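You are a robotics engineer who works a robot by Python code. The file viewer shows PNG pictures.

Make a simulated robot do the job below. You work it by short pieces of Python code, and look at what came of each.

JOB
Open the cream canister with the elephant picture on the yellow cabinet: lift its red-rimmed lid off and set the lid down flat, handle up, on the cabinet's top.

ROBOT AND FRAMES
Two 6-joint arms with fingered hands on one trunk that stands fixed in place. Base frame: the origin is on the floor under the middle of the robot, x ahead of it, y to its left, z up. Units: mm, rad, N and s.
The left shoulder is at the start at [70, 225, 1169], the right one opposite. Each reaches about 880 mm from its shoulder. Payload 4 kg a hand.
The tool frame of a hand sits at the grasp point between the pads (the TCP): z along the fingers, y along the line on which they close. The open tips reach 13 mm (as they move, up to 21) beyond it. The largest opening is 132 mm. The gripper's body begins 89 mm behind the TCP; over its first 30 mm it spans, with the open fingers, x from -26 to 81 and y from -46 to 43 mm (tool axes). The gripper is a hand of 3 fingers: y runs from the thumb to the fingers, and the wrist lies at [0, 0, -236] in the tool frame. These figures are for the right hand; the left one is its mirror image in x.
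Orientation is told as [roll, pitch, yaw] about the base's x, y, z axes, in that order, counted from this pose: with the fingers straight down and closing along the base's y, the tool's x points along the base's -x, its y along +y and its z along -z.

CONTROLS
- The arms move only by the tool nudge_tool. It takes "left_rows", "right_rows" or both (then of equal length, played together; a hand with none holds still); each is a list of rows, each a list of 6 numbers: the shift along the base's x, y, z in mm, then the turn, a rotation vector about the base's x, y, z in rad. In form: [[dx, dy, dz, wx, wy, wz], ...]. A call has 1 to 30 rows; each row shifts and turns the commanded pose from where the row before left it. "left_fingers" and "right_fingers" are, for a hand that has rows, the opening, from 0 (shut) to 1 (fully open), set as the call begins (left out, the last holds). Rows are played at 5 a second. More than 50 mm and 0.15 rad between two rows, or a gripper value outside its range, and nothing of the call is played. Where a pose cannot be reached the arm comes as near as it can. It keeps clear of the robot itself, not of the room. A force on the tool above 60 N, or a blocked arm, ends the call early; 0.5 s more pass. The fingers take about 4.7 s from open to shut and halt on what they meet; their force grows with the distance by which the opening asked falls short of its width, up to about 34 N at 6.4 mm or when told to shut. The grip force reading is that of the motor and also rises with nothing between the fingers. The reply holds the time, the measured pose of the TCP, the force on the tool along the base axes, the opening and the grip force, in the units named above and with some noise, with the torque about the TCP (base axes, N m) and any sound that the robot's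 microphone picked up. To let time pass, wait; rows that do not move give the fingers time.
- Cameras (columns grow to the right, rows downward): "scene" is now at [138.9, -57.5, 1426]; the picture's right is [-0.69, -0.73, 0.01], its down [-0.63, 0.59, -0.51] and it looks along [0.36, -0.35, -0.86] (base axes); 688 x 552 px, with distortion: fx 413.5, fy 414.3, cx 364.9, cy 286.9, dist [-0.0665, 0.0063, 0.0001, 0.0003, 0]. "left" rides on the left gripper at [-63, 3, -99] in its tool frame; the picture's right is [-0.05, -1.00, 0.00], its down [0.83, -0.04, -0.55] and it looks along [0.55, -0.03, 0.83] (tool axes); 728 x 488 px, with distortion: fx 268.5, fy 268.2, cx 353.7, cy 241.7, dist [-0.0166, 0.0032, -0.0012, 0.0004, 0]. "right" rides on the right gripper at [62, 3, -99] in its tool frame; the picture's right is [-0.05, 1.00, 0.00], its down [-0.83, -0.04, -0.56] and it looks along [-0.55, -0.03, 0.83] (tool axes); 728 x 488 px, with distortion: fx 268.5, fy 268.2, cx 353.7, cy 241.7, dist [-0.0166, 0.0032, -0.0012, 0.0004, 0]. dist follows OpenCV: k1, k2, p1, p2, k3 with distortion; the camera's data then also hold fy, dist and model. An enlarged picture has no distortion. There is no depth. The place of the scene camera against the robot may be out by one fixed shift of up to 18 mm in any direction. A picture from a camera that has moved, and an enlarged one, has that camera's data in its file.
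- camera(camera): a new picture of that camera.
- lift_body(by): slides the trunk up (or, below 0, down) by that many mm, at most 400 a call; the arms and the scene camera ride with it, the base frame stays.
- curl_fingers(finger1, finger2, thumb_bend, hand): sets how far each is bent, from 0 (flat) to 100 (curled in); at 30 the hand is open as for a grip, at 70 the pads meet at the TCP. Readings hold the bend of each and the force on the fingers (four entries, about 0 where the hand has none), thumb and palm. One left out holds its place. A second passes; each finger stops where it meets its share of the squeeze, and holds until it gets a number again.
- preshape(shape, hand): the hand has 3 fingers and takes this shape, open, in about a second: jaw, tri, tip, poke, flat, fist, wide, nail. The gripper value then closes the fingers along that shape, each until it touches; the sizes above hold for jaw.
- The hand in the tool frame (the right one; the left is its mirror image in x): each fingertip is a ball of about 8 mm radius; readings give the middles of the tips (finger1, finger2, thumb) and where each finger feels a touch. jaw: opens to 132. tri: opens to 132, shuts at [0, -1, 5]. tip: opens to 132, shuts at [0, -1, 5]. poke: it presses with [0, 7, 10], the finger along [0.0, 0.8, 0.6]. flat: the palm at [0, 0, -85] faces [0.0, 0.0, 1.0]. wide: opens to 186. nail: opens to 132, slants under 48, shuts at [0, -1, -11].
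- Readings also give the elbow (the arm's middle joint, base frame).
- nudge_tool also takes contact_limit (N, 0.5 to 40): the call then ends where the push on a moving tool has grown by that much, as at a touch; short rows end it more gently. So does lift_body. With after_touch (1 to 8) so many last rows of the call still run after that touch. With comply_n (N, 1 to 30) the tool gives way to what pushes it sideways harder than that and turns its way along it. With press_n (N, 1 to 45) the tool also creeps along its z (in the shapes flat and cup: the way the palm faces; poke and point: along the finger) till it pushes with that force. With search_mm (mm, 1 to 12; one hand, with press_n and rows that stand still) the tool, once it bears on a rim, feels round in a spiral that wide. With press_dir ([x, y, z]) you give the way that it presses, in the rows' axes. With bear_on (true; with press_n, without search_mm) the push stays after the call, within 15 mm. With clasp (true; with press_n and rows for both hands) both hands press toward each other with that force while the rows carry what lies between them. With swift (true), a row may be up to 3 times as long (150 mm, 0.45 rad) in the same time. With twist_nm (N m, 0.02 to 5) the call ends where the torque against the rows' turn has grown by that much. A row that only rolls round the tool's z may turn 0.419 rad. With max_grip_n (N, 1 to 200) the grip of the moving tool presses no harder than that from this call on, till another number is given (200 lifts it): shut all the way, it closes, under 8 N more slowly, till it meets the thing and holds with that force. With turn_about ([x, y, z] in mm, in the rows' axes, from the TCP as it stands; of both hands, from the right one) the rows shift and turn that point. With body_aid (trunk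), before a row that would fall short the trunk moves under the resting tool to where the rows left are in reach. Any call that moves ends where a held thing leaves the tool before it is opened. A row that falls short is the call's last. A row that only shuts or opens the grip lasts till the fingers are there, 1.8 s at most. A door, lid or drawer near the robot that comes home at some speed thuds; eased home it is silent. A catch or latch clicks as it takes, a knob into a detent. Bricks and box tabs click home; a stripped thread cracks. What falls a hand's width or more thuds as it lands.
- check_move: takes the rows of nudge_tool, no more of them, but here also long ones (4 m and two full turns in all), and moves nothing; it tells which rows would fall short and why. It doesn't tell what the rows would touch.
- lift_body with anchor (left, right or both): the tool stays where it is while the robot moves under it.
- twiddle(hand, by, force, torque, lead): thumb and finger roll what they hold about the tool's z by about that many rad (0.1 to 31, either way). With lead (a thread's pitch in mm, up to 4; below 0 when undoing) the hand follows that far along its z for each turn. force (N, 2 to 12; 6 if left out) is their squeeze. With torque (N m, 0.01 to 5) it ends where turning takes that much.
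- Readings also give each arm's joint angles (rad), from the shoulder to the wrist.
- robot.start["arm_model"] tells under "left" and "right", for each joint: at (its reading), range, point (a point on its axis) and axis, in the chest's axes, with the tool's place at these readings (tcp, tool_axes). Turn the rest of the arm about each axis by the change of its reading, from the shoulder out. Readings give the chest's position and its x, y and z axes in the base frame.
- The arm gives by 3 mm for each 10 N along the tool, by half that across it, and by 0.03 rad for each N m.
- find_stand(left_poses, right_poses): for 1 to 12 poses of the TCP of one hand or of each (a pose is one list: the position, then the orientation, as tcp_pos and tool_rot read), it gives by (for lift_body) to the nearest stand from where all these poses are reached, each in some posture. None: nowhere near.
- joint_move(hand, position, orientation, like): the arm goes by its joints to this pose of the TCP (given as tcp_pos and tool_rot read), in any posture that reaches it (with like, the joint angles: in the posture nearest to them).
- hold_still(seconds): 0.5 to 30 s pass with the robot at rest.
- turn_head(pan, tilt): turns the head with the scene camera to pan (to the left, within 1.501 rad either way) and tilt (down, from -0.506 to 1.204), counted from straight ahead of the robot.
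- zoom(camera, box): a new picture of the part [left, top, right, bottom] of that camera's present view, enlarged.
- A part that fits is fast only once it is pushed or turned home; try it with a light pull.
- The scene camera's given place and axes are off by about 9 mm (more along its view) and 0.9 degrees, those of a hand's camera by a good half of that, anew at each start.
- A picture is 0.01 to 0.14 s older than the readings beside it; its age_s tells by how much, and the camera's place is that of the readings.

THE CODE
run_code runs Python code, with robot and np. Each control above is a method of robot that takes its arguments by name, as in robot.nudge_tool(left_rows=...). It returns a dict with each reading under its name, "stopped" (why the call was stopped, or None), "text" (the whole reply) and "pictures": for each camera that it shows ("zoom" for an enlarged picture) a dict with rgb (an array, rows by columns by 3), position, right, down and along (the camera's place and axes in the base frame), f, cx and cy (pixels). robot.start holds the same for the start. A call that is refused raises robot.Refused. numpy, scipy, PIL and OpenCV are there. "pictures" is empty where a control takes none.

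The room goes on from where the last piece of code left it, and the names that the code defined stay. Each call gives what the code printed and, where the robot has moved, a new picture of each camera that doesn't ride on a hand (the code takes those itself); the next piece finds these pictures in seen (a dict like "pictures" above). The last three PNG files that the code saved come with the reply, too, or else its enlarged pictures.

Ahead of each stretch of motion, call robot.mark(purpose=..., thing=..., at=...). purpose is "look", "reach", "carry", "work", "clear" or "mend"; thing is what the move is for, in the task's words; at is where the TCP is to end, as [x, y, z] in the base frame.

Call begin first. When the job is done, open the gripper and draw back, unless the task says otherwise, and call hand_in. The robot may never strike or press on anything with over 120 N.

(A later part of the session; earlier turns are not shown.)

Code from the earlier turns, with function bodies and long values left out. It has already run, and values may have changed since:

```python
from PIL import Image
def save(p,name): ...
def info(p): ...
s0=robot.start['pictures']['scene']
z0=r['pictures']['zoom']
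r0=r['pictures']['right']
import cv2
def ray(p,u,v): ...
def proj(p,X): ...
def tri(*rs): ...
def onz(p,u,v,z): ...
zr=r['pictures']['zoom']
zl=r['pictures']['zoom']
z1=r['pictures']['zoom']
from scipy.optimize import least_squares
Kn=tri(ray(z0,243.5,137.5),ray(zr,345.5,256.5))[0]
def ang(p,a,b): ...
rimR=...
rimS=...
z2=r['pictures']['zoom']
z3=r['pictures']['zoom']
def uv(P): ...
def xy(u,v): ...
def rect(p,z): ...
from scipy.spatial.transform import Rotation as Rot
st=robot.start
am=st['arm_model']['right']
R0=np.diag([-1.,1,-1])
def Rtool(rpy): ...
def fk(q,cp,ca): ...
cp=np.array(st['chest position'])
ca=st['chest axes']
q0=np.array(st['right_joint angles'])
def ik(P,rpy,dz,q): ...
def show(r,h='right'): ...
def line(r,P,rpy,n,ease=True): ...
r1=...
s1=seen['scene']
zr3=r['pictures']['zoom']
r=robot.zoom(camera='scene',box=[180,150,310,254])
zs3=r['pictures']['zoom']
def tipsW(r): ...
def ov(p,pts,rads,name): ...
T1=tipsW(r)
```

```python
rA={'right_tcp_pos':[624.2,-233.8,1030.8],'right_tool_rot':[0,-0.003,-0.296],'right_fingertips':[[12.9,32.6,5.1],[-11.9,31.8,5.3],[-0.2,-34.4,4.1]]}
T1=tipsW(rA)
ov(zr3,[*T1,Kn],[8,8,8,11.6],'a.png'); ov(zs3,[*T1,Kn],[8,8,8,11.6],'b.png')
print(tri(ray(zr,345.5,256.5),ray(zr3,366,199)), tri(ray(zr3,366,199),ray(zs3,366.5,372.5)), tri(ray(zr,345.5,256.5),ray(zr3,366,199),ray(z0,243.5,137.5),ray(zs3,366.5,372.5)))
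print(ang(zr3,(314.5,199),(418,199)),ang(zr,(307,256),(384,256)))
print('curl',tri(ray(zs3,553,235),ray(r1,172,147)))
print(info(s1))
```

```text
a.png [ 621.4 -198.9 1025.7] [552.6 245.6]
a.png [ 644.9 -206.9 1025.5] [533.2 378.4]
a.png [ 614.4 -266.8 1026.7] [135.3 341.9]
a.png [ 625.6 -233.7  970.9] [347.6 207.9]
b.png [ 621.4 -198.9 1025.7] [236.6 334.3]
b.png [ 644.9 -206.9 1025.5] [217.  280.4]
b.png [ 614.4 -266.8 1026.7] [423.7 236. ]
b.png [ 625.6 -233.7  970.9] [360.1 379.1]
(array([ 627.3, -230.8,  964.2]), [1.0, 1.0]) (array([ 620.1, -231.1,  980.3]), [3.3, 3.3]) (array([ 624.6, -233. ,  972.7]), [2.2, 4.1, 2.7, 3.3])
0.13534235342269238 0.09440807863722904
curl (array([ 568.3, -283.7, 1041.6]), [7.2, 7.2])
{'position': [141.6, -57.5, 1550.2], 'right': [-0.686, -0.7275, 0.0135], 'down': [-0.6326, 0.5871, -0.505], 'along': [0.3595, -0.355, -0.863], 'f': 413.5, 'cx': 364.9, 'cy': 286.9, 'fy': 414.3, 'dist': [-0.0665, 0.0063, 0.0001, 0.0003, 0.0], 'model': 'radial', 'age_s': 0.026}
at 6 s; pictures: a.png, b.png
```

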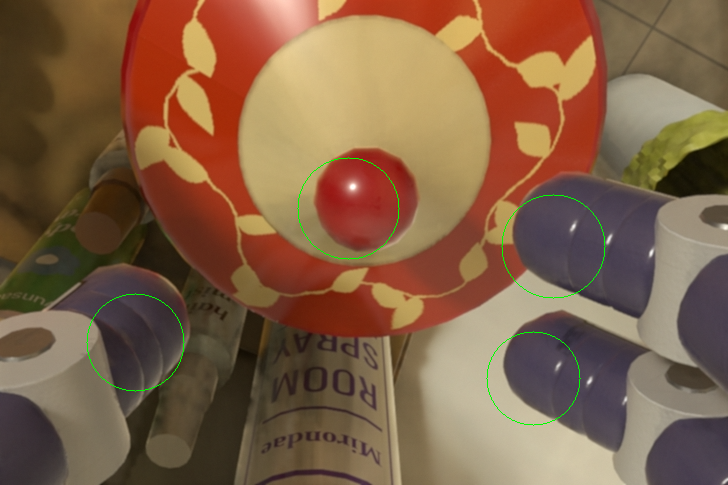

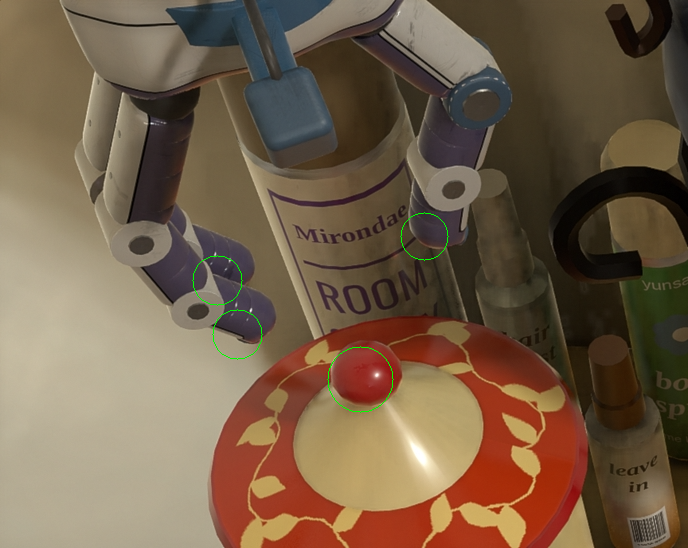

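```python
def corr(p,c):
    B=np.array([p['right'],p['down'],p['along']]).T
    B2=B@Rot.from_rotvec(c[3:]).as_matrix()
    q=dict(p);q['position']=np.array(p['position'])+B@c[:3];q['right'],q['down'],q['along']=B2.T
    return q
T0=tipsW(st)
known=[('R',zr3,T1[0],(562,227),.8),('R',zr3,T1[1],(550,361),.8),('R',zr3,T1[2],(141,320),.8),
('S',zs3,T1[0],(252,317),1),('S',zs3,T1[1],(231,263),1),('S',zs3,T1[2],(438,222),1),('S',z3,T0[2],(169,122),1.5),('S',s0,T0[0],(132,102),2)]
obs={'knob':[('R',zr,(345.5,256.5),.7),('R',zr3,(366,199),.6),('S',z0,(243.5,137.5),.8),('S',zs3,(366.5,372.5),.8)],
'corner':[('S',z1,(53,424),2),('L',zl,(375,206),2),('R',zr,(618,28),2),('R',r1,(451,8),2),('S',s1,(239,339),2)],
'wick':[('S',z1,(364,274),1.5),('L',zl,(635,348),1.5),('S',s1,(359.5,278),2)],
'spray':[('S',z3,(133,203),1.5),('R',r0,(283,254),1.5),('R',r1,(338,379),1.5)],
'leavein':[('S',z2,(593,133),1),('R',zr,(110,270),1),('R',zr3,(101,233),1),('S',zs3,(609,350),1)]}
def bundle():
    names=list(obs); X0=[tri(*[ray(p,*q) for _,p,q,_ in obs[n]])[0] for n in names]
    def res(x):
        C=dict(zip('SRL',x[:18].reshape(3,6)));out=[C['S']/([10]*3+[.012]*3),C['R']/([3.5]*3+[.007]*3),C['L']/([3.5]*3+[.007]*3)]
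        def e(c,p,X,q,s):
            o,d=ray(corr(p,C[c]),*q);out.append(np.cross(X-o,d)/s)
        for k in known:e(*k)
        for n,X in zip(names,x[18:].reshape(-1,3)):
            for c,p,q,s in obs[n]:e(c,p,X,q,s)
        return np.concatenate(out)
    f=least_squares(res,np.r_[np.zeros(18),np.ravel(X0)],x_scale='jac')
    sd=np.sqrt(np.diag(np.linalg.inv(f.jac.T@f.jac)))
    print(f.cost,f.x[:18].reshape(3,6).round(3))
    for n,X,s in zip(names,f.x[18:].reshape(-1,3),sd[18:].reshape(-1,3)):print(n,X.round(1),s.round(1))
    return dict(zip('SRL',f.x[:18].reshape(3,6))),dict(zip(names,f.x[18:].reshape(-1,3)))
C,PT=bundle()
K=PT['knob']
print('dia',0.13534*np.linalg.norm(K-corr(zr3,C['R'])['position']),0.0944*np.linalg.norm(K-corr(zr,C['R'])['position']))
def circ(p,pts,z):
    P=np.array([onz(p,u,v,z)[:2] for u,v in pts]);return least_squares(lambda c:np.linalg.norm(P-c[:2],axis=1)-c[2],[*P.mean(0),60]).x.round(1)
for z in (910,915,920,925,930,935):
    print(z,circ(corr(zr,C['R']),rimR,z),circ(corr(z0,C['S']),rimS,z),'cone',circ(corr(z2,C['S']),[(156,235),(180,290),(260,316),(350,296),(415,205),(380,148),(175,182)],z))
```

```text
7.088874715207824 [[-3.630e+00  1.854e+00  4.520e-01 -4.000e-03 -1.000e-03 -2.000e-03]
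 [-1.427e+00  2.421e+00  2.396e+00 -4.000e-03  0.000e+00  3.000e-03]
 [-3.530e-01  2.270e-01 -3.220e-01 -1.000e-03  2.000e-03 -2.000e-03]]
knob [ 631.8 -232.7  961.4] [1.2 0.7 1.7]
corner [ 560.7 -100.   751.6] [1.9 1.4 3.6]
wick [ 464.2 -352.8  821.1] [2.4 2.7 4.6]
spray [ 751.1 -295.  1020.8] [4.1 2.  3.4]
leavein [ 639.6 -333.3  885.5] [1.8 1.5 2.7]
dia 24.490041610191188 24.124777880721375
910 [ 632.1 -232.7   70. ] [ 631.6 -232.5   70.5] cone [ 648.  -238.1   35.4]
915 [ 631.6 -232.6   68.8] [ 626.9 -230.8   69.8] cone [ 643.1 -236.3   35. ]
920 [ 631.2 -232.4   67.7] [ 622.1 -229.    69.1] cone [ 638.1 -234.5   34.7]
925 [ 630.7 -232.2   66.5] [ 617.3 -227.3   68.5] cone [ 633.2 -232.7   34.3]
930 [ 630.3 -232.1   65.4] [ 612.6 -225.6   67.8] cone [ 628.3 -231.    34. ]
935 [ 629.9 -231.9   64.2] [ 607.8 -223.8   67.1] cone [ 623.3 -229.2   33.7]
at 6 s; pictures: none, as the robot has not moved
```

```python
G=[631,-234,963]
robot.mark(purpose='reach',thing='knob of the red-rimmed lid',at=G)
r=robot.nudge_tool(right_rows=line(rA,G,[0,0,-0.3],14),right_fingers=0.29,contact_limit=4); show(r); rB=r
zr4=robot.zoom(camera='right',box=[250,150,470,298])['pictures']['zoom']
zs4=robot.zoom(camera='scene',box=[190,170,310,266])['pictures']['zoom']
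T2=tipsW(rB)
ov(corr(zr4,C['R']),[*T2,K],[8,8,8,12.15],'a.png'); ov(corr(zs4,C['S']),[*T2,K],[8,8,8,12.15],'b.png')
```

```text
stopped None t 9.9 {'tcp_pos': [630.8, -232.6, 964.7], 'tool_rot': [-0.003, -0.002, -0.304], 'ft_force': [-0.4, 0.3, 0.4], 'torque': [-0.01, 0.0, 0.01], 'finger_gap': 38.9, 'grasp_force': 0.0, 'shape': 'jaw', 'bend': [59.0, 59.0, 58.0], 'finger forces': [0.0, 0.0, 0.1, 0.0, 0.1, 0.0], 'fingertips': [[12.3, 26.7, 4.6], [-12.1, 27.0, 5.4], [0.5, -28.5, 3.8]], 'joint angles': [2.077, 0.017, 0.0, 1.316, -0.014, -0.742, -1.269], 'elbow': [365.8, -232.7, 1422.9]} [25.0, -0.4, 1292.8]
a.png [ 627.1 -203.5  960. ] [557.3 135.5]
a.png [ 650.4 -210.5  959.2] [544.6 292. ]
a.png [ 621.8 -259.7  961. ] [142.4 240.7]
a.png [ 631.8 -232.7  961.4] [354.5 241.6]
b.png [ 627.1 -203.5  960. ] [272.1 349.9]
b.png [ 650.4 -210.5  959.2] [249.6 297.1]
b.png [ 621.8 -259.7  961. ] [425.5 264.3]
b.png [ 631.8 -232.7  961.4] [338.6 289.6]
at 10 s; pictures: scene, a.png, b.png
```

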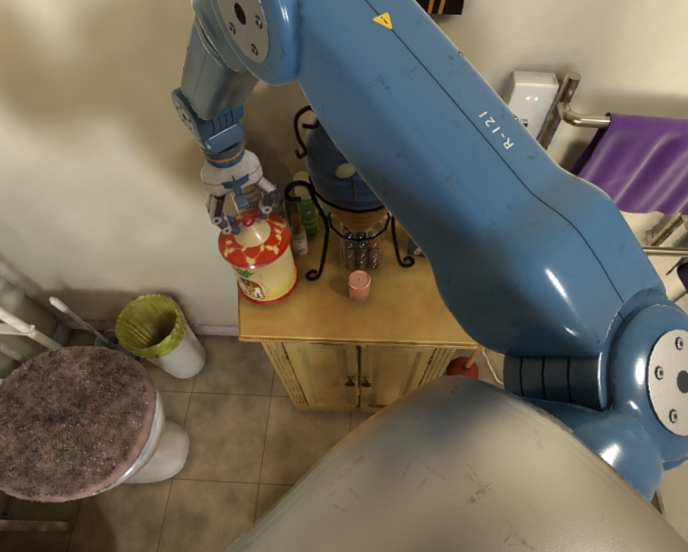

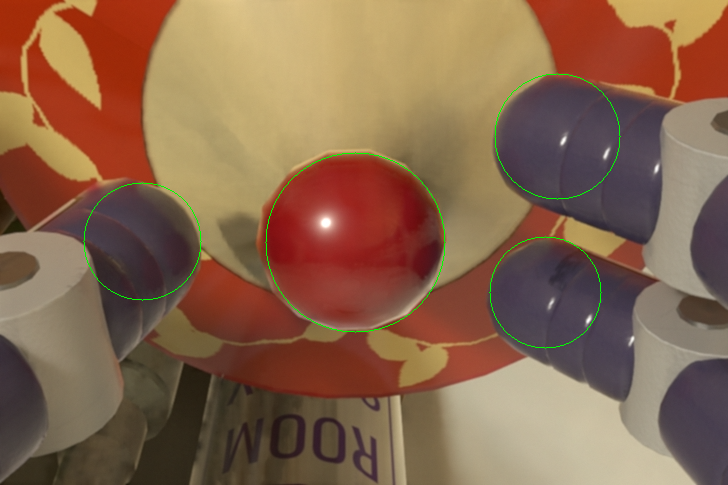

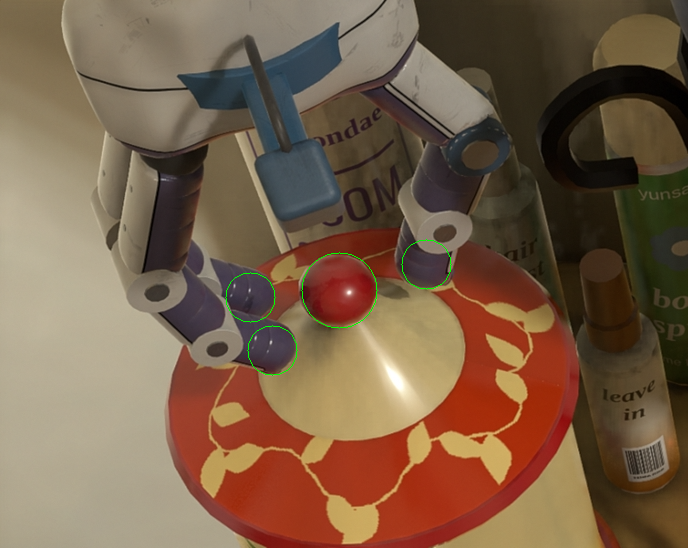

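```python
robot.mark(purpose='reach',thing='knob of the red-rimmed lid',at=[631.2,-234.2,961.7])
r=robot.nudge_tool(right_rows=[[0.4,-1.6,-3,0,0,0]]+[[0]*6]*4,right_fingers=0,max_grip_n=24); show(r); rC=r
print(r['text'])
zr5=robot.zoom(camera='right',box=[200,60,520,300])['pictures']['zoom']
zs5=robot.zoom(camera='scene',box=[170,170,345,310])['pictures']['zoom']
save(zr5,'a.png');save(zs5,'b.png')
```

```text
stopped None t 11.4 {'tcp_pos': [631.6, -235.4, 962.0], 'tool_rot': [-0.003, 0.0, -0.304], 'ft_force': [0.2, 0.3, 0.5], 'mean force': [0.27, -0.03, 0.23], 'torque': [-0.03, -0.02, 0.04], 'finger_gap': 17.1, 'grasp_force': 24.4, 'shape': 'jaw', 'bend': [66.0, 65.0, 65.0], 'finger forces': [4.6, 4.9, 0.0, 0.1, 10.2, 0.0], 'fingertips': [[11.2, 16.4, 5.0], [-11.5, 15.9, 5.1], [-0.5, -15.1, 3.7]], 'touch': [[7.4, 11.5, 4.2], [-8.5, 11.1, 3.5], [0.6, -10.5, 2.7]], 'joint angles': [2.068, 0.023, 0.0, 1.309, -0.017, -0.738, -1.272], 'elbow': [366.2, -231.2, 1420.9]} [25.1, -0.3, 1292.7]
time: 11.4
left_tcp_pos: [660.9, 225.9, 1200.9]
left_tool_rot: [0.001, 0.0, -0.001]
left_ft_force: [-0.7, -0.1, 0.3]
left_mean force: [0.14, 0.16, 0.12]
left_torque: [-0.03, 0.03, 0.01]
left_finger_gap: 131.9
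left_grasp_force: 0.1
left_shape: jaw
left_bend: [30.0, 30.0, 30.0]
left_finger forces: [0.1, 0.0, 0.0, 0.0, 0.0, 0.0]
left_fingertips: [[-12.0, 73.4, 5.1], [12.3, 73.8, 5.9], [-0.3, -74.7, 4.4]]
left_joint angles: [2.367, 0.0, 0.0, 1.054, 0.0, -1.292, 1.571]
left_elbow: [318.8, 223.6, 1500.8]
right_tcp_pos: [631.6, -235.4, 962.0]
right_tool_rot: [-0.003, 0.0, -0.304]
right_ft_force: [0.2, 0.3, 0.5]
right_mean force: [0.27, -0.03, 0.23]
right_torque: [-0.03, -0.02, 0.04]
right_finger_gap: 17.1
right_grasp_force: 24.4
right_shape: jaw
right_bend: [66.0, 65.0, 65.0]
right_finger forces: [4.6, 4.9, 0.0, 0.1, 10.2, 0.0]
right_fingertips: [[11.2, 16.4, 5.0], [-11.5, 15.9, 5.1], [-0.5, -15.1, 3.7]]
right_touch: [[7.4, 11.5, 4.2], [-8.5, 11.1, 3.5], [0.6, -10.5, 2.7]]
right_joint angles: [2.068, 0.023, 0.0, 1.309, -0.017, -0.738, -1.272]
right_elbow: [366.2, -231.2, 1420.9]
right joints allow a turn about the tool's z of: [4.189, -1.745]
trunk travel left (down, up): [-827.0, 13.0]
chest position: [25.1, -0.3, 1292.7]
chest axes: [[0.9998, 0.0, -0.0197], [0.0, 1.0, 0.0], [0.0197, 0.0, 0.9998]]
head pan, tilt: [-0.756, 1.026]
at 11 s; pictures: scene, a.png, b.png
```

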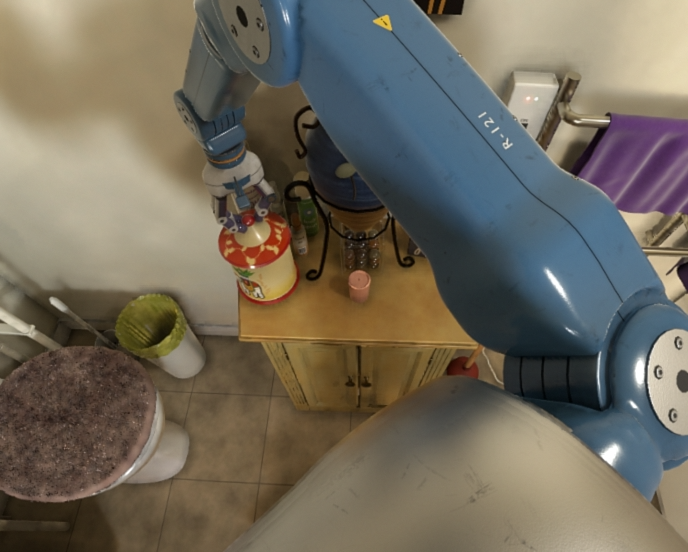

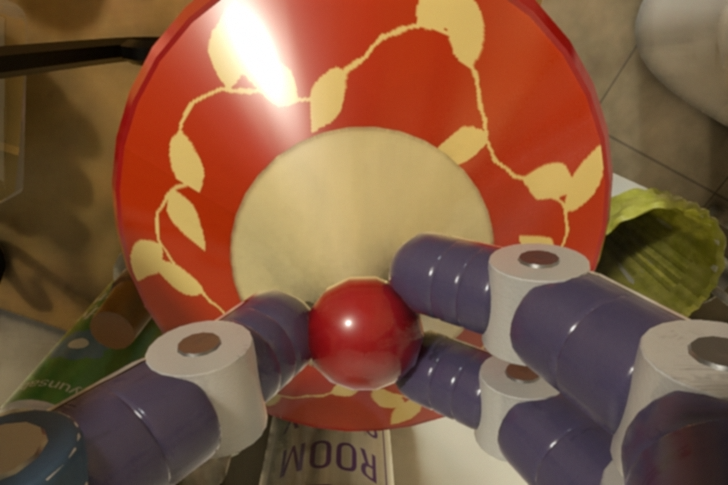

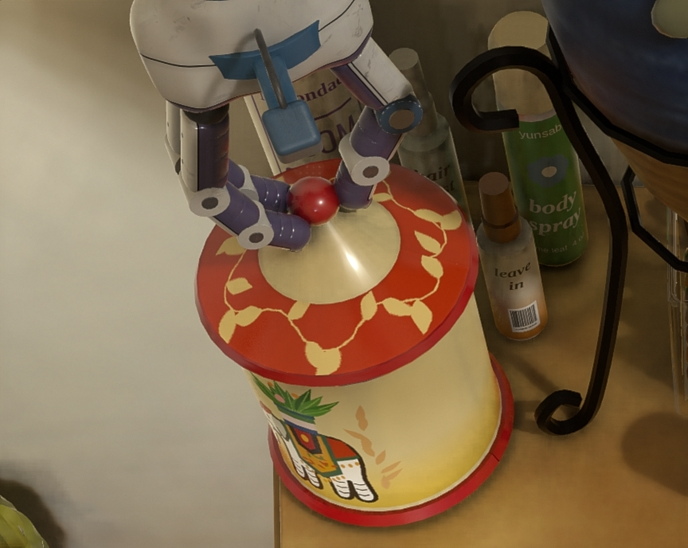

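```python
robot.mark(purpose='carry',thing='red-rimmed lid',at=[631.5,-235,980])
r=robot.nudge_tool(right_rows=[[0,0,d,0,0,0] for d in (2,3,4,5,4)],contact_limit=12); show(r); rD=r
zr6=robot.zoom(camera='right',box=[200,60,520,300])['pictures']['zoom']
zs6=robot.zoom(camera='scene',box=[170,170,345,310])['pictures']['zoom']
zl6=robot.zoom(camera='left',box=[540,70,728,240])['pictures']['zoom']
save(zr6,'a.png');save(zs6,'b.png');save(zl6,'c.png')
```

```text
stopped None t 12.8 {'tcp_pos': [632.2, -235.6, 978.9], 'tool_rot': [-0.003, -0.002, -0.304], 'ft_force': [-0.4, 0.3, -2.2], 'torque': [-0.03, 0.02, 0.03], 'finger_gap': 17.6, 'grasp_force': 23.9, 'shape': 'jaw', 'bend': [66.0, 66.0, 65.0], 'finger forces': [10.6, 10.6, 0.1, 0.0, 21.0, 0.1], 'fingertips': [[11.7, 14.9, 4.3], [-11.9, 15.3, 4.3], [0.2, -15.3, 3.0]], 'touch': [[7.6, 10.6, 4.1], [-8.4, 11.9, 4.2], [-0.3, -9.1, 2.0]], 'joint angles': [2.108, 0.024, 0.0, 1.326, -0.019, -0.761, -1.272], 'elbow': [361.7, -233.9, 1433.8]} [25.3, -0.5, 1292.8]
at 13 s; pictures: scene, a.png, b.png, c.png
```

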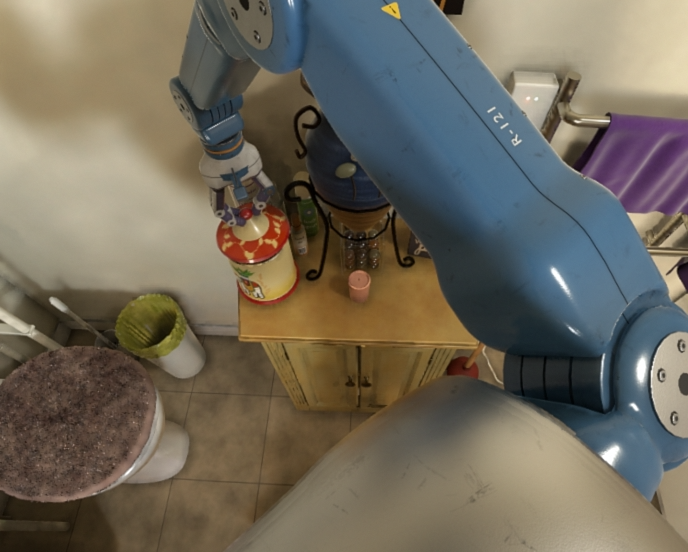

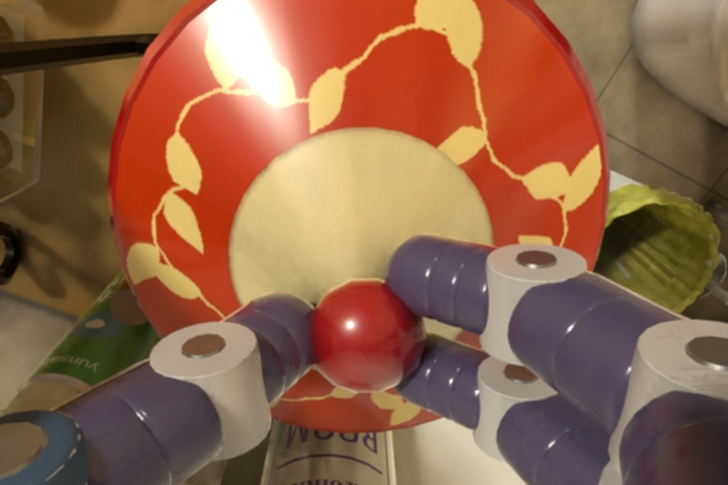

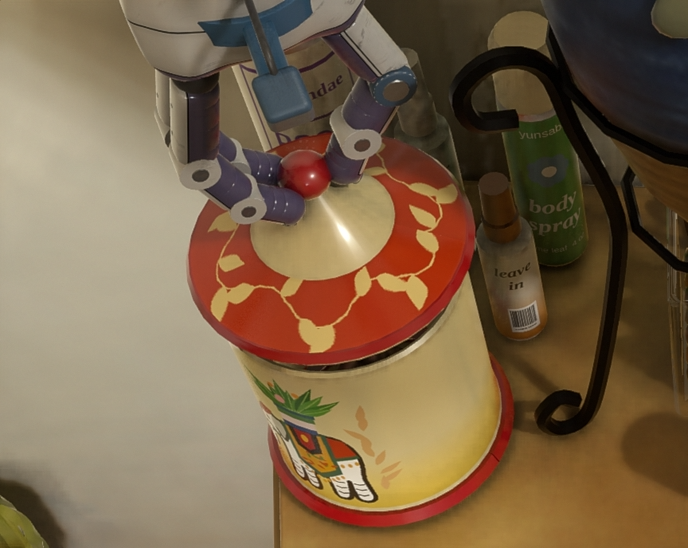

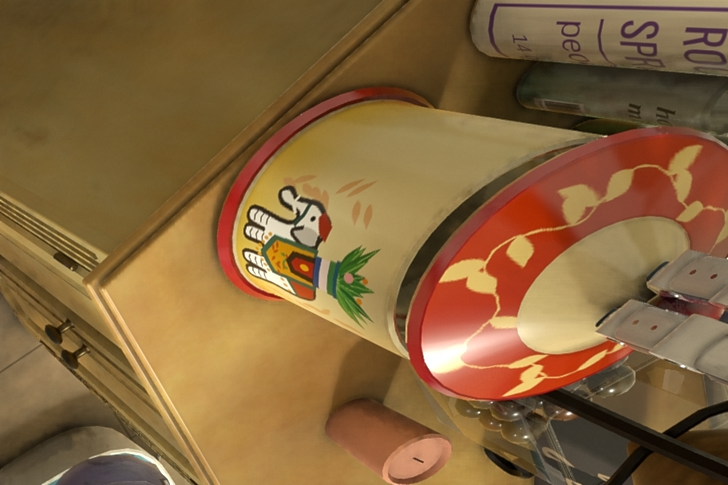

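```python
from scipy.interpolate import CubicSpline, PchipInterpolator
cz1=corr(z1,C['S']);cz0=corr(z0,C['S']);czl=corr(zl,C['L'])
for z in (750,756,762):
    print(z,'base',circ(cz0,[(215,420),(235,462),(275,484),(320,492),(370,482),(415,457),(445,420),(457,380)],z))
    print('  edge',[uv(onz(cz1,*q,z)).tolist() for q in [(55,417),(360,428),(625,438)]],[uv(onz(czl,*q,z)).tolist() for q in [(383,209),(523,463),(700,415)]],'items',[uv(onz(cz1,*q,z)).tolist() for q in [(364,318),(387,322),(485,249),(553,232)]])
print(uv(rD['right_tcp_pos']))
p=np.array(rD['right_tcp_pos'])
DEST=xy(364,86)
W=np.array([p,[p[0]-1,p[1]+1,1003],[*xy(52,95),1012],[*xy(115,38),1008],[*xy(230,25),965],[*xy(325,55),915],[*xy(360,82),878],[*DEST,852]])
s=np.r_[0,np.cumsum(np.linalg.norm(np.diff(W,axis=0),axis=1))]
sp=PchipInterpolator(s,W)
t=np.linspace(0,1,31); e=0.15*t+0.85*(1-np.cos(np.pi*t))/2
P=sp(e*s[-1]); carry=np.c_[np.diff(P,axis=0),np.zeros((30,3))]
print(s[-1],np.linalg.norm(carry,axis=1).round())
cp=np.array([25.3+22,-0.4,1292.8-13]);q=np.array(rD['right_joint angles'])
print(fk(q,cp,ca)[0])
for w in P[::2]:
    q=ik(w,[0,0,-0.3],0,q);pts=fk(q,cp,ca)[2]
    print(w.round(),uv(w),q.round(2),uv(pts[3]),pts[3][2].round(),'curl',np.linalg.norm(w[:2]-[570,-286]).round(),'can',np.linalg.norm(w[:2]-K[:2]).round())
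print(robot.check_move(right_rows=carry.tolist())['text'])
```

```text
750 base [ 644.  -236.1   72. ]
  edge [[-4.0, 2.0], [243.0, 1.0], [458.0, -1.0]] [[5.0, 0.0], [502.0, 6.0], [546.0, 192.0]] items [[243.0, 107.0], [263.0, 104.0], [350.0, 186.0], [413.0, 208.0]]
756 base [ 639.5 -234.5   71.4]
  edge [[-2.0, -1.0], [244.0, -2.0], [456.0, -4.0]] [[0.0, -2.0], [490.0, 4.0], [533.0, 188.0]] items [[243.0, 103.0], [263.0, 100.0], [349.0, 181.0], [412.0, 203.0]]
762 base [ 634.9 -232.8   70.6]
  edge [[1.0, -4.0], [244.0, -5.0], [454.0, -7.0]] [[-5.0, -3.0], [478.0, 2.0], [520.0, 183.0]] items [[243.0, 99.0], [263.0, 96.0], [348.0, 177.0], [410.0, 198.0]]
[ 42. 140.]
474.46205172684375 [ 4.  7.  8.  6.  9. 17. 18. 16. 19. 21. 21. 20. 22. 24. 26. 26. 23. 23.
 23. 22. 20. 18. 18. 17. 14. 11.  9.  8.  6.  4.]
[ 636.61508318 -235.96606387  979.04827079]
[ 632. -236.  979.] [ 42. 140.] [ 2.11  0.02 -0.    1.32 -0.02 -0.78 -1.28] [213. -35.] 1419.0 curl 80.0 can 3.0
[ 632. -235.  990.] [ 42. 140.] [ 2.13  0.02 -0.    1.33 -0.02 -0.8  -1.28] [215. -38.] 1426.0 curl 80.0 can 3.0
[ 631. -234. 1004.] [ 42. 138.] [ 2.16  0.02 -0.    1.34 -0.02 -0.82 -1.28] [218. -42.] 1435.0 curl 80.0 can 2.0
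[ 611. -218. 1011.] [ 44. 113.] [ 2.23 -0.02 -0.    1.46  0.02 -0.77 -1.27] [217. -58.] 1453.0 curl 79.0 can 25.0
[ 578. -211. 1012.] [62. 85.] [ 2.31 -0.04 -0.    1.62  0.05 -0.69 -1.27] [221. -74.] 1474.0 curl 75.0 can 58.0
[ 537. -213. 1010.] [92. 57.] [ 2.39 -0.04  0.    1.8   0.06 -0.59 -1.29] [232. -86.] 1494.0 curl 80.0 can 96.0
[ 497. -218. 1006.] [124.  32.] [ 2.45 -0.03 -0.    1.97  0.06 -0.49 -1.3 ] [245. -94.] 1510.0 curl 100.0 can 135.0
[ 460. -240.  993.] [166.  22.] [ 2.47  0.08 -0.    2.1  -0.17 -0.37 -1.16] [275. -72.] 1514.0 curl 119.0 can 172.0
[ 428. -275.  972.] [214.  23.] [ 2.47  0.31  0.    2.2  -0.8  -0.34 -0.7 ] [332. -26.] 1501.0 curl 143.0 can 208.0
[ 403. -308.  954.] [255.  29.] [ 2.47  0.59 -0.    2.24 -1.31 -0.47 -0.39] [407.  14.] 1470.0 curl 168.0 can 241.0
[ 383. -343.  935.] [294.  40.] [ 2.5   0.94 -0.    2.25 -1.58 -0.7  -0.37] [500.  34.] 1415.0 curl 196.0 can 272.0
[ 372. -375.  916.] [324.  54.] [ 2.56  1.27 -0.    2.21 -1.74 -0.94 -0.49] [577.  24.] 1343.0 curl 217.0 can 296.0
[ 368. -404.  897.] [347.  72.] [ 2.65  1.57 -0.    2.14 -1.85 -1.17 -0.64] [624.  -2.] 1266.0 curl 234.0 can 315.0
[ 366. -420.  878.] [360.  82.] [ 2.6   1.57  0.    2.08 -1.86 -1.11 -0.69] [624.  -3.] 1265.0 curl 244.0 can 325.0
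[ 366. -425.  862.] [363.  85.] [ 2.44  1.39  0.    2.05 -1.8  -0.89 -0.64] [597.  18.] 1304.0 curl 246.0 can 328.0
[ 366. -426.  852.] [364.  86.] [ 2.35  1.29 -0.    2.03 -1.77 -0.76 -0.61] [574.  30.] 1322.0 curl 247.0 can 328.0
every row is in reach
right fingertips at the last pose, as now bent (base frame): [[358.0, -407.0, 849.0], [381.0, -414.0, 848.0], [361.0, -439.0, 850.0]]
at 13 s; pictures: scene
```

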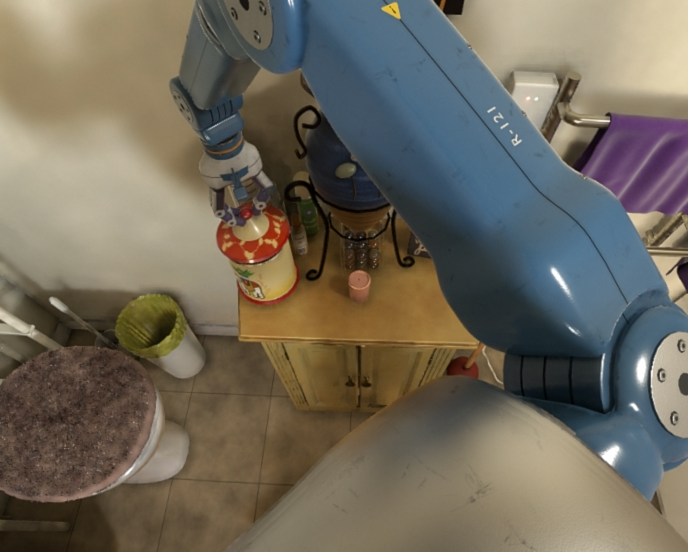

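```python
DEST=xy(363,85)
W=np.array([p,[p[0]-1,p[1]+2,1000],[*xy(40,95),1008],[*xy(100,25),1002],[*xy(225,16),948],[*xy(300,30),905],[*xy(345,62),871],[*DEST,852]])
s=np.r_[0,np.cumsum(np.linalg.norm(np.diff(W,axis=0),axis=1))]
P=PchipInterpolator(s,W)(e*s[-1]); carry=np.c_[np.diff(P,axis=0),np.zeros((30,3))]
dc=np.linalg.norm(P[:,:2]-[570,-286],axis=1); dk=np.linalg.norm(P[:,:2]-[464,-353],axis=1)
print('curl',dc.round()[:14],'lowest TCP over the candle',P[dk<95,2].min() if (dk<95).any() else None)
c=robot.check_move(right_rows=carry.tolist())['text'];print(c)
if 'every row is in reach' in c and dc.min()>78:
    robot.mark(purpose='carry',thing='red-rimmed lid',at=[*map(float,DEST),820])
    r=robot.nudge_tool(right_rows=carry.tolist()); show(r); rE=r
    r7=robot.camera(camera='right')['pictures']['right']
    zl7=robot.zoom(camera='left',box=[520,100,728,320])['pictures']['zoom']
    zs7=robot.zoom(camera='scene',box=[210,170,510,380])['pictures']['zoom']
    save(r7,'a.png');save(zl7,'b.png');save(zs7,'c.png')
```

```text
curl [ 80.  80.  80.  80.  81.  83.  88.  89.  87.  89.  95. 104. 114. 120.] lowest TCP over the candle 898.4815502355791
every row is in reach
right fingertips at the last pose, as now bent (base frame): [[358.0, -406.0, 848.0], [381.0, -413.0, 847.0], [361.0, -438.0, 849.0]]
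stopped None t 19.2 {'tcp_pos': [366.2, -423.4, 852.2], 'tool_rot': [-0.007, 0.008, -0.305], 'ft_force': [0.0, -0.4, -1.6], 'torque': [0.01, -0.04, 0.02], 'finger_gap': 16.5, 'grasp_force': 24.6, 'shape': 'jaw', 'bend': [66.0, 66.0, 65.0], 'finger forces': [10.6, 10.7, 0.0, 0.0, 20.8, 0.1], 'fingertips': [[11.7, 14.9, 4.3], [-11.9, 15.3, 4.3], [0.2, -15.3, 3.0]], 'touch': [[8.0, 11.5, 4.7], [-8.7, 12.1, 3.8], [0.0, -8.4, 2.7]], 'joint angles': [2.283, 1.185, 0.0, 2.012, -1.754, -0.654, -0.55], 'elbow': [180.8, -524.8, 1348.0]} [25.0, -0.6, 1292.8]
at 19 s; pictures: scene, a.png, b.png, c.png
```

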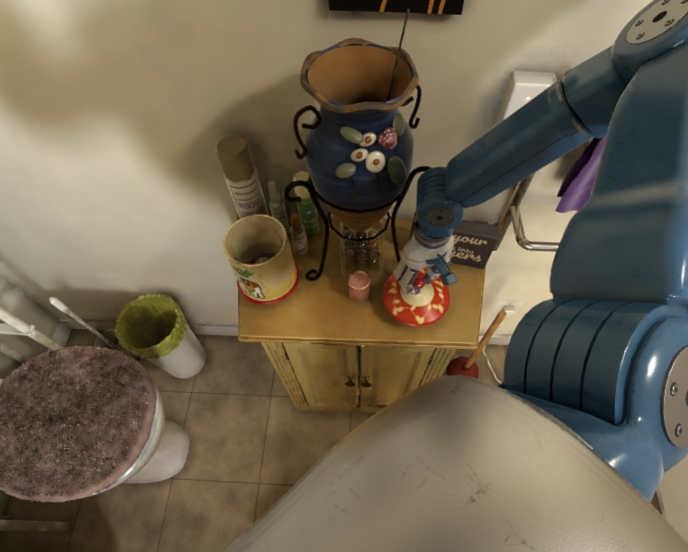

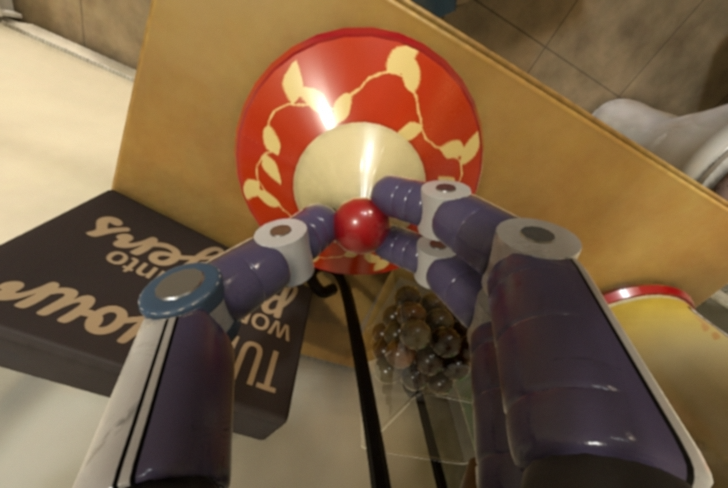

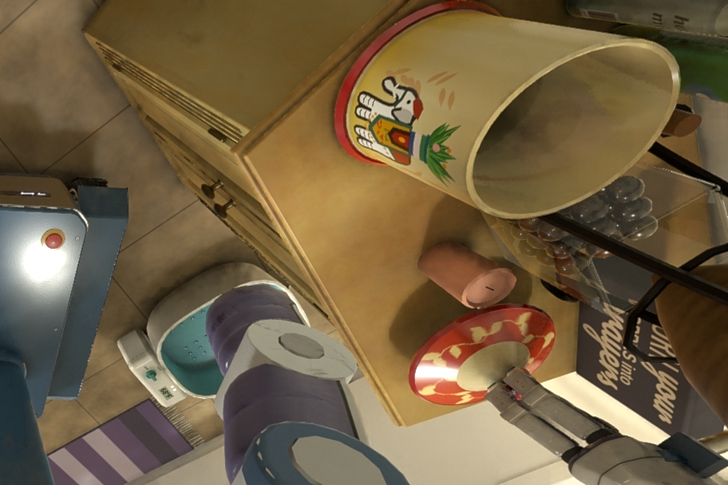

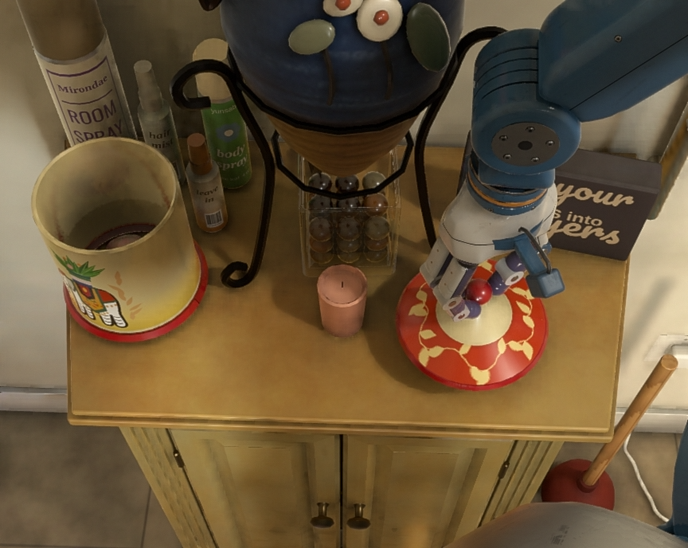

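```python
c7=corr(r7,C['R'])
print('edge',[uv(onz(c7,*q,758)).tolist() for q in [(402,2),(560,105),(720,205)]],'foot',uv(onz(c7,325,285,760)),'lid',uv(rE['right_tcp_pos']))
robot.mark(purpose='carry',thing='red-rimmed lid',at=[366,-424,815])
r=robot.nudge_tool(right_rows=[[0,0,-d,0,0,0] for d in [4,4,4,4,4,3,3]+[2]*14],contact_limit=3); show(r); rF=r
r8=robot.camera(camera='right')['pictures']['right']
zl8=robot.zoom(camera='left',box=[600,200,728,320])['pictures']['zoom']
zs8=robot.zoom(camera='scene',box=[335,235,495,360])['pictures']['zoom']
save(r8,'a.png');save(zl8,'b.png');save(zs8,'c.png')
```

```text
edge [[376.0, -5.0], [257.0, -3.0], [82.0, -3.0]] foot [341. 206.] lid [362.  84.]
stopped stopped in row 11 (right hand): the force on the tool changed by as much as was asked; the commanded pose now lies on the row's line, as far along as the tool got t 21.9 {'tcp_pos': [365.5, -424.7, 822.6], 'tool_rot': [-0.005, 0.008, -0.306], 'ft_force': [-0.8, -0.4, -1.6], 'torque': [-0.03, 0.0, 0.01], 'finger_gap': 16.6, 'grasp_force': 24.7, 'shape': 'jaw', 'bend': [66.0, 66.0, 65.0], 'finger forces': [10.8, 11.0, 0.0, 0.1, 21.4, 0.1], 'fingertips': [[11.7, 14.9, 4.3], [-11.9, 15.3, 4.3], [0.2, -15.3, 3.0]], 'touch': [[8.1, 11.3, 4.2], [-8.0, 10.9, 4.1], [-0.1, -8.5, 3.2]], 'joint angles': [2.1, 1.016, 0.0, 1.948, -1.756, -0.443, -0.442], 'elbow': [231.7, -500.0, 1350.5]} [25.1, -0.5, 1292.7]
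at 22 s; pictures: scene, a.png, b.png, c.png
```

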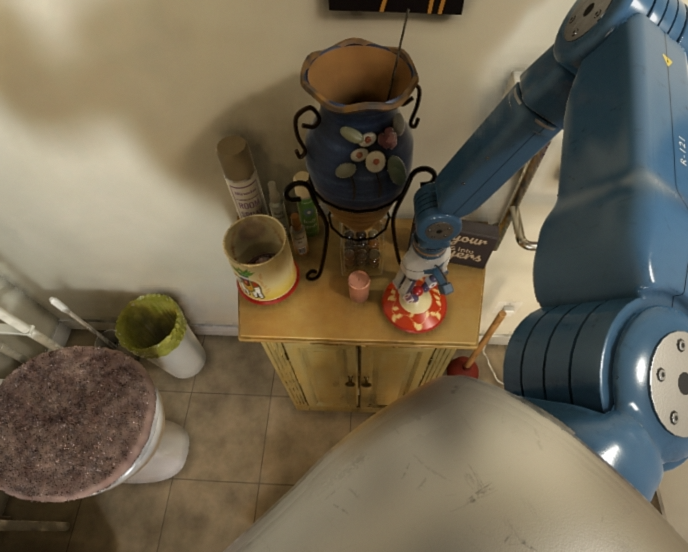

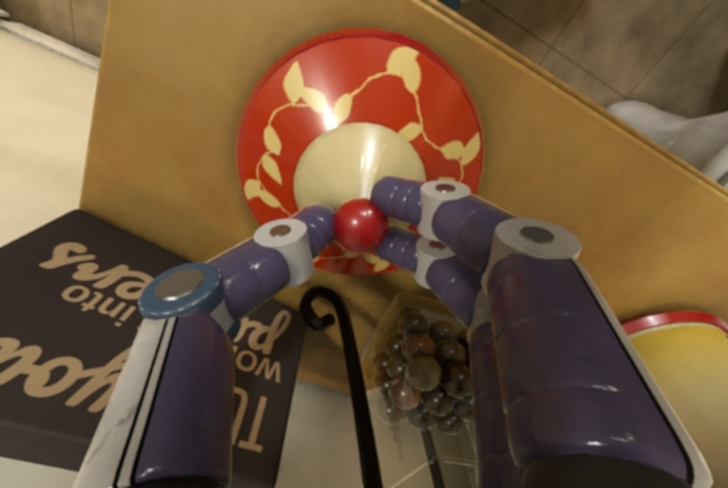

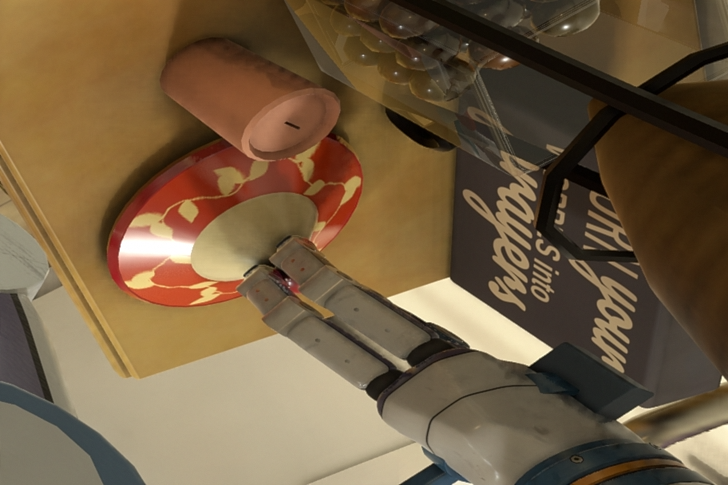

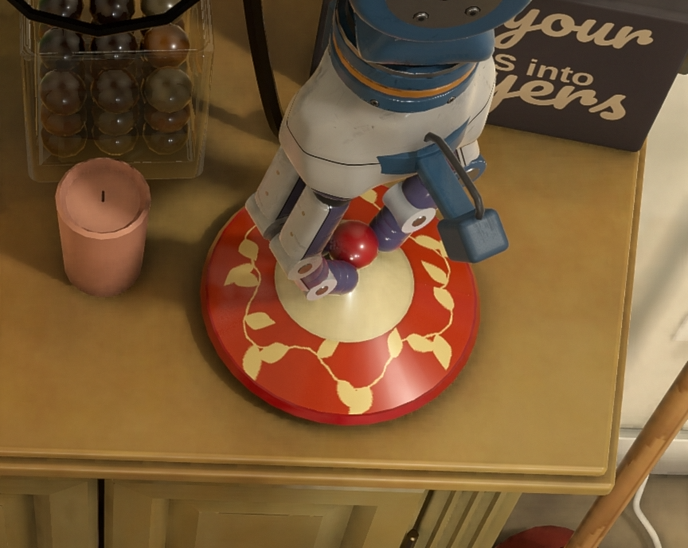

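```python
robot.mark(purpose='carry',thing='red-rimmed lid',at=[365.5,-424.7,821.6])
r=robot.nudge_tool(right_rows=[[0,0,-1,0,0,0]]+[[0]*6]*3); show(r); rG=r
```

```text
stopped None t 22.8 {'tcp_pos': [365.3, -424.2, 822.4], 'tool_rot': [0.001, 0.004, -0.304], 'ft_force': [0.3, 0.8, 2.0], 'mean force': [0.11, -0.55, 1.71], 'torque': [0.0, 0.01, 0.01], 'finger_gap': 16.6, 'grasp_force': 23.8, 'shape': 'jaw', 'bend': [66.0, 66.0, 65.0], 'finger forces': [10.8, 11.2, 0.0, 0.0, 21.1, 0.0], 'fingertips': [[11.7, 14.9, 4.3], [-11.9, 15.3, 4.3], [0.2, -15.3, 3.0]], 'touch': [[7.5, 11.0, 2.9], [-8.1, 10.3, 3.6], [0.7, -9.6, 3.3]], 'joint angles': [2.101, 1.023, 0.0, 1.948, -1.761, -0.44, -0.445], 'elbow': [228.1, -501.6, 1354.5]} [24.6, -0.1, 1292.8]
at 23 s; pictures: scene
```

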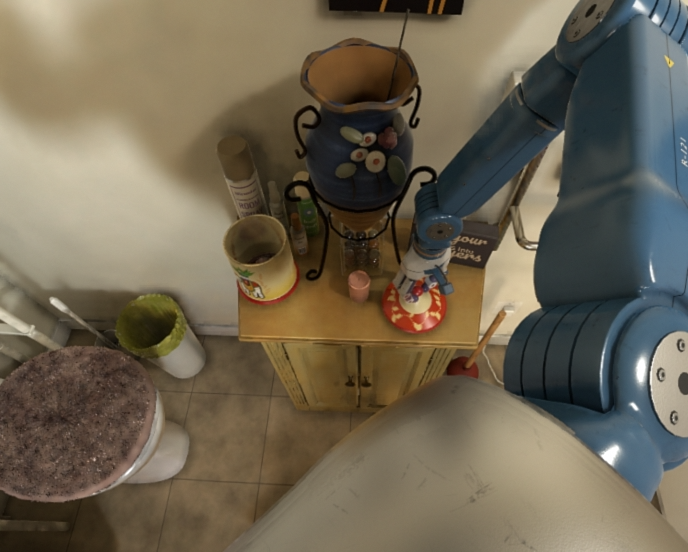

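```python
p=np.array(rG['right_tcp_pos'])
W=np.array([p,p+[0,0,32],[*xy(335,52),895],[*xy(280,0),950]])
s=np.r_[0,np.cumsum(np.linalg.norm(np.diff(W,axis=0),axis=1))]
t=np.linspace(0,1,15); e2=(1-np.cos(np.pi*t))/2
P=PchipInterpolator(s,W)(e2*s[-1]); rows=[[0]*6]*4+np.c_[np.diff(P,axis=0),np.zeros((14,3))].tolist()
c=robot.check_move(right_rows=rows)['text'];print(c)
if 'every row is in reach' in c:
    robot.mark(purpose='clear',thing='red-rimmed lid',at=W[-1].tolist())
    r=robot.nudge_tool(right_rows=rows,right_fingers=0.42); show(r)
    zs9=robot.zoom(camera='scene',box=[210,170,510,380])['pictures']['zoom']
    zl9=robot.zoom(camera='left',box=[600,200,728,320])['pictures']['zoom']
    r9=robot.camera(camera='right')['pictures']['right']
    save(zs9,'a.png');save(zl9,'b.png');save(r9,'c.png')
```

```text
every row is in reach
right fingertips at the last pose, as now bent (base frame): [[358.0, -287.0, 944.0], [381.0, -294.0, 943.0], [360.0, -319.0, 945.0]]
stopped None t 27.7 {'tcp_pos': [365.2, -304.5, 947.8], 'tool_rot': [0.0, 0.009, -0.303], 'ft_force': [0.3, 0.4, 0.5], 'torque': [0.01, 0.03, -0.02], 'finger_gap': 55.3, 'grasp_force': 0.1, 'shape': 'jaw', 'bend': [53.0, 53.0, 53.0], 'finger forces': [0.0, 0.0, 0.0, 0.1, 0.1, 0.0], 'fingertips': [[12.2, 36.2, 5.4], [-12.1, 36.0, 4.5], [-0.1, -35.3, 3.6]], 'joint angles': [2.468, 0.723, 0.0, 2.347, -1.627, -0.538, -0.14], 'elbow': [247.9, -437.3, 1462.5]} [24.9, -0.4, 1292.8]
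at 28 s; pictures: scene, a.png, b.png, c.png
```

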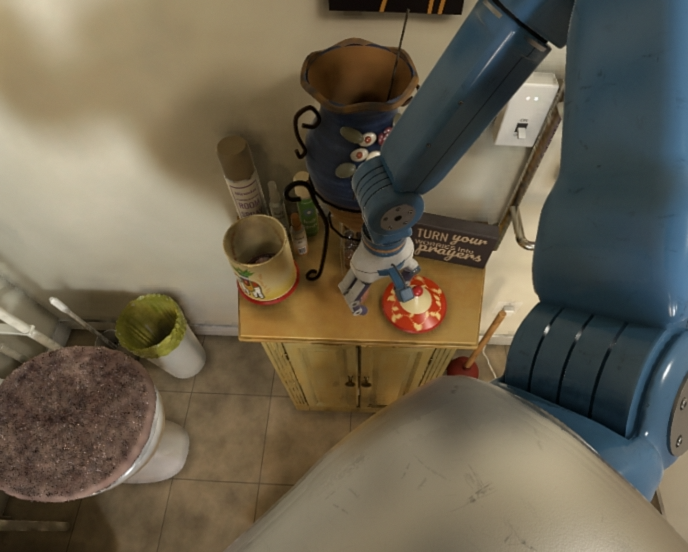

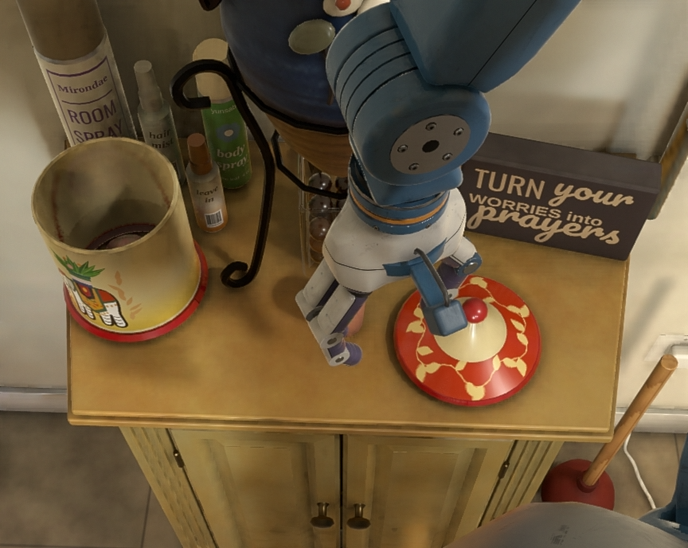

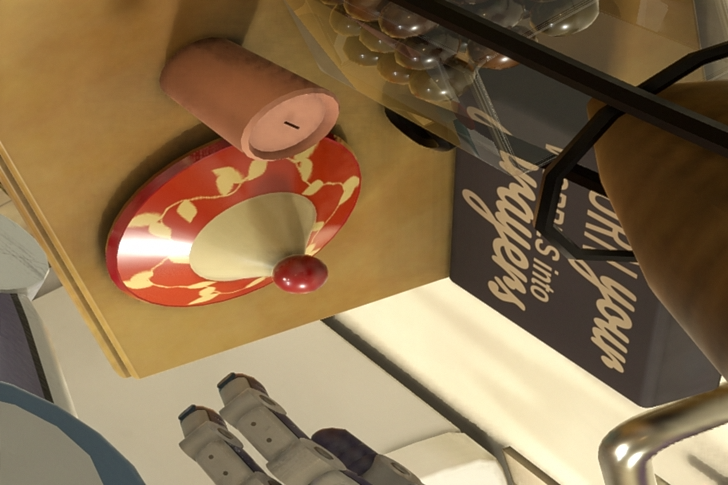

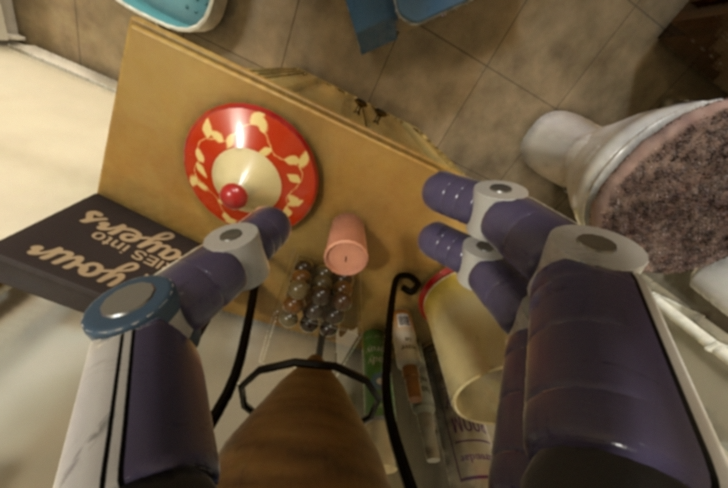

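Request:
hand_in()

```text
Handed in.
```

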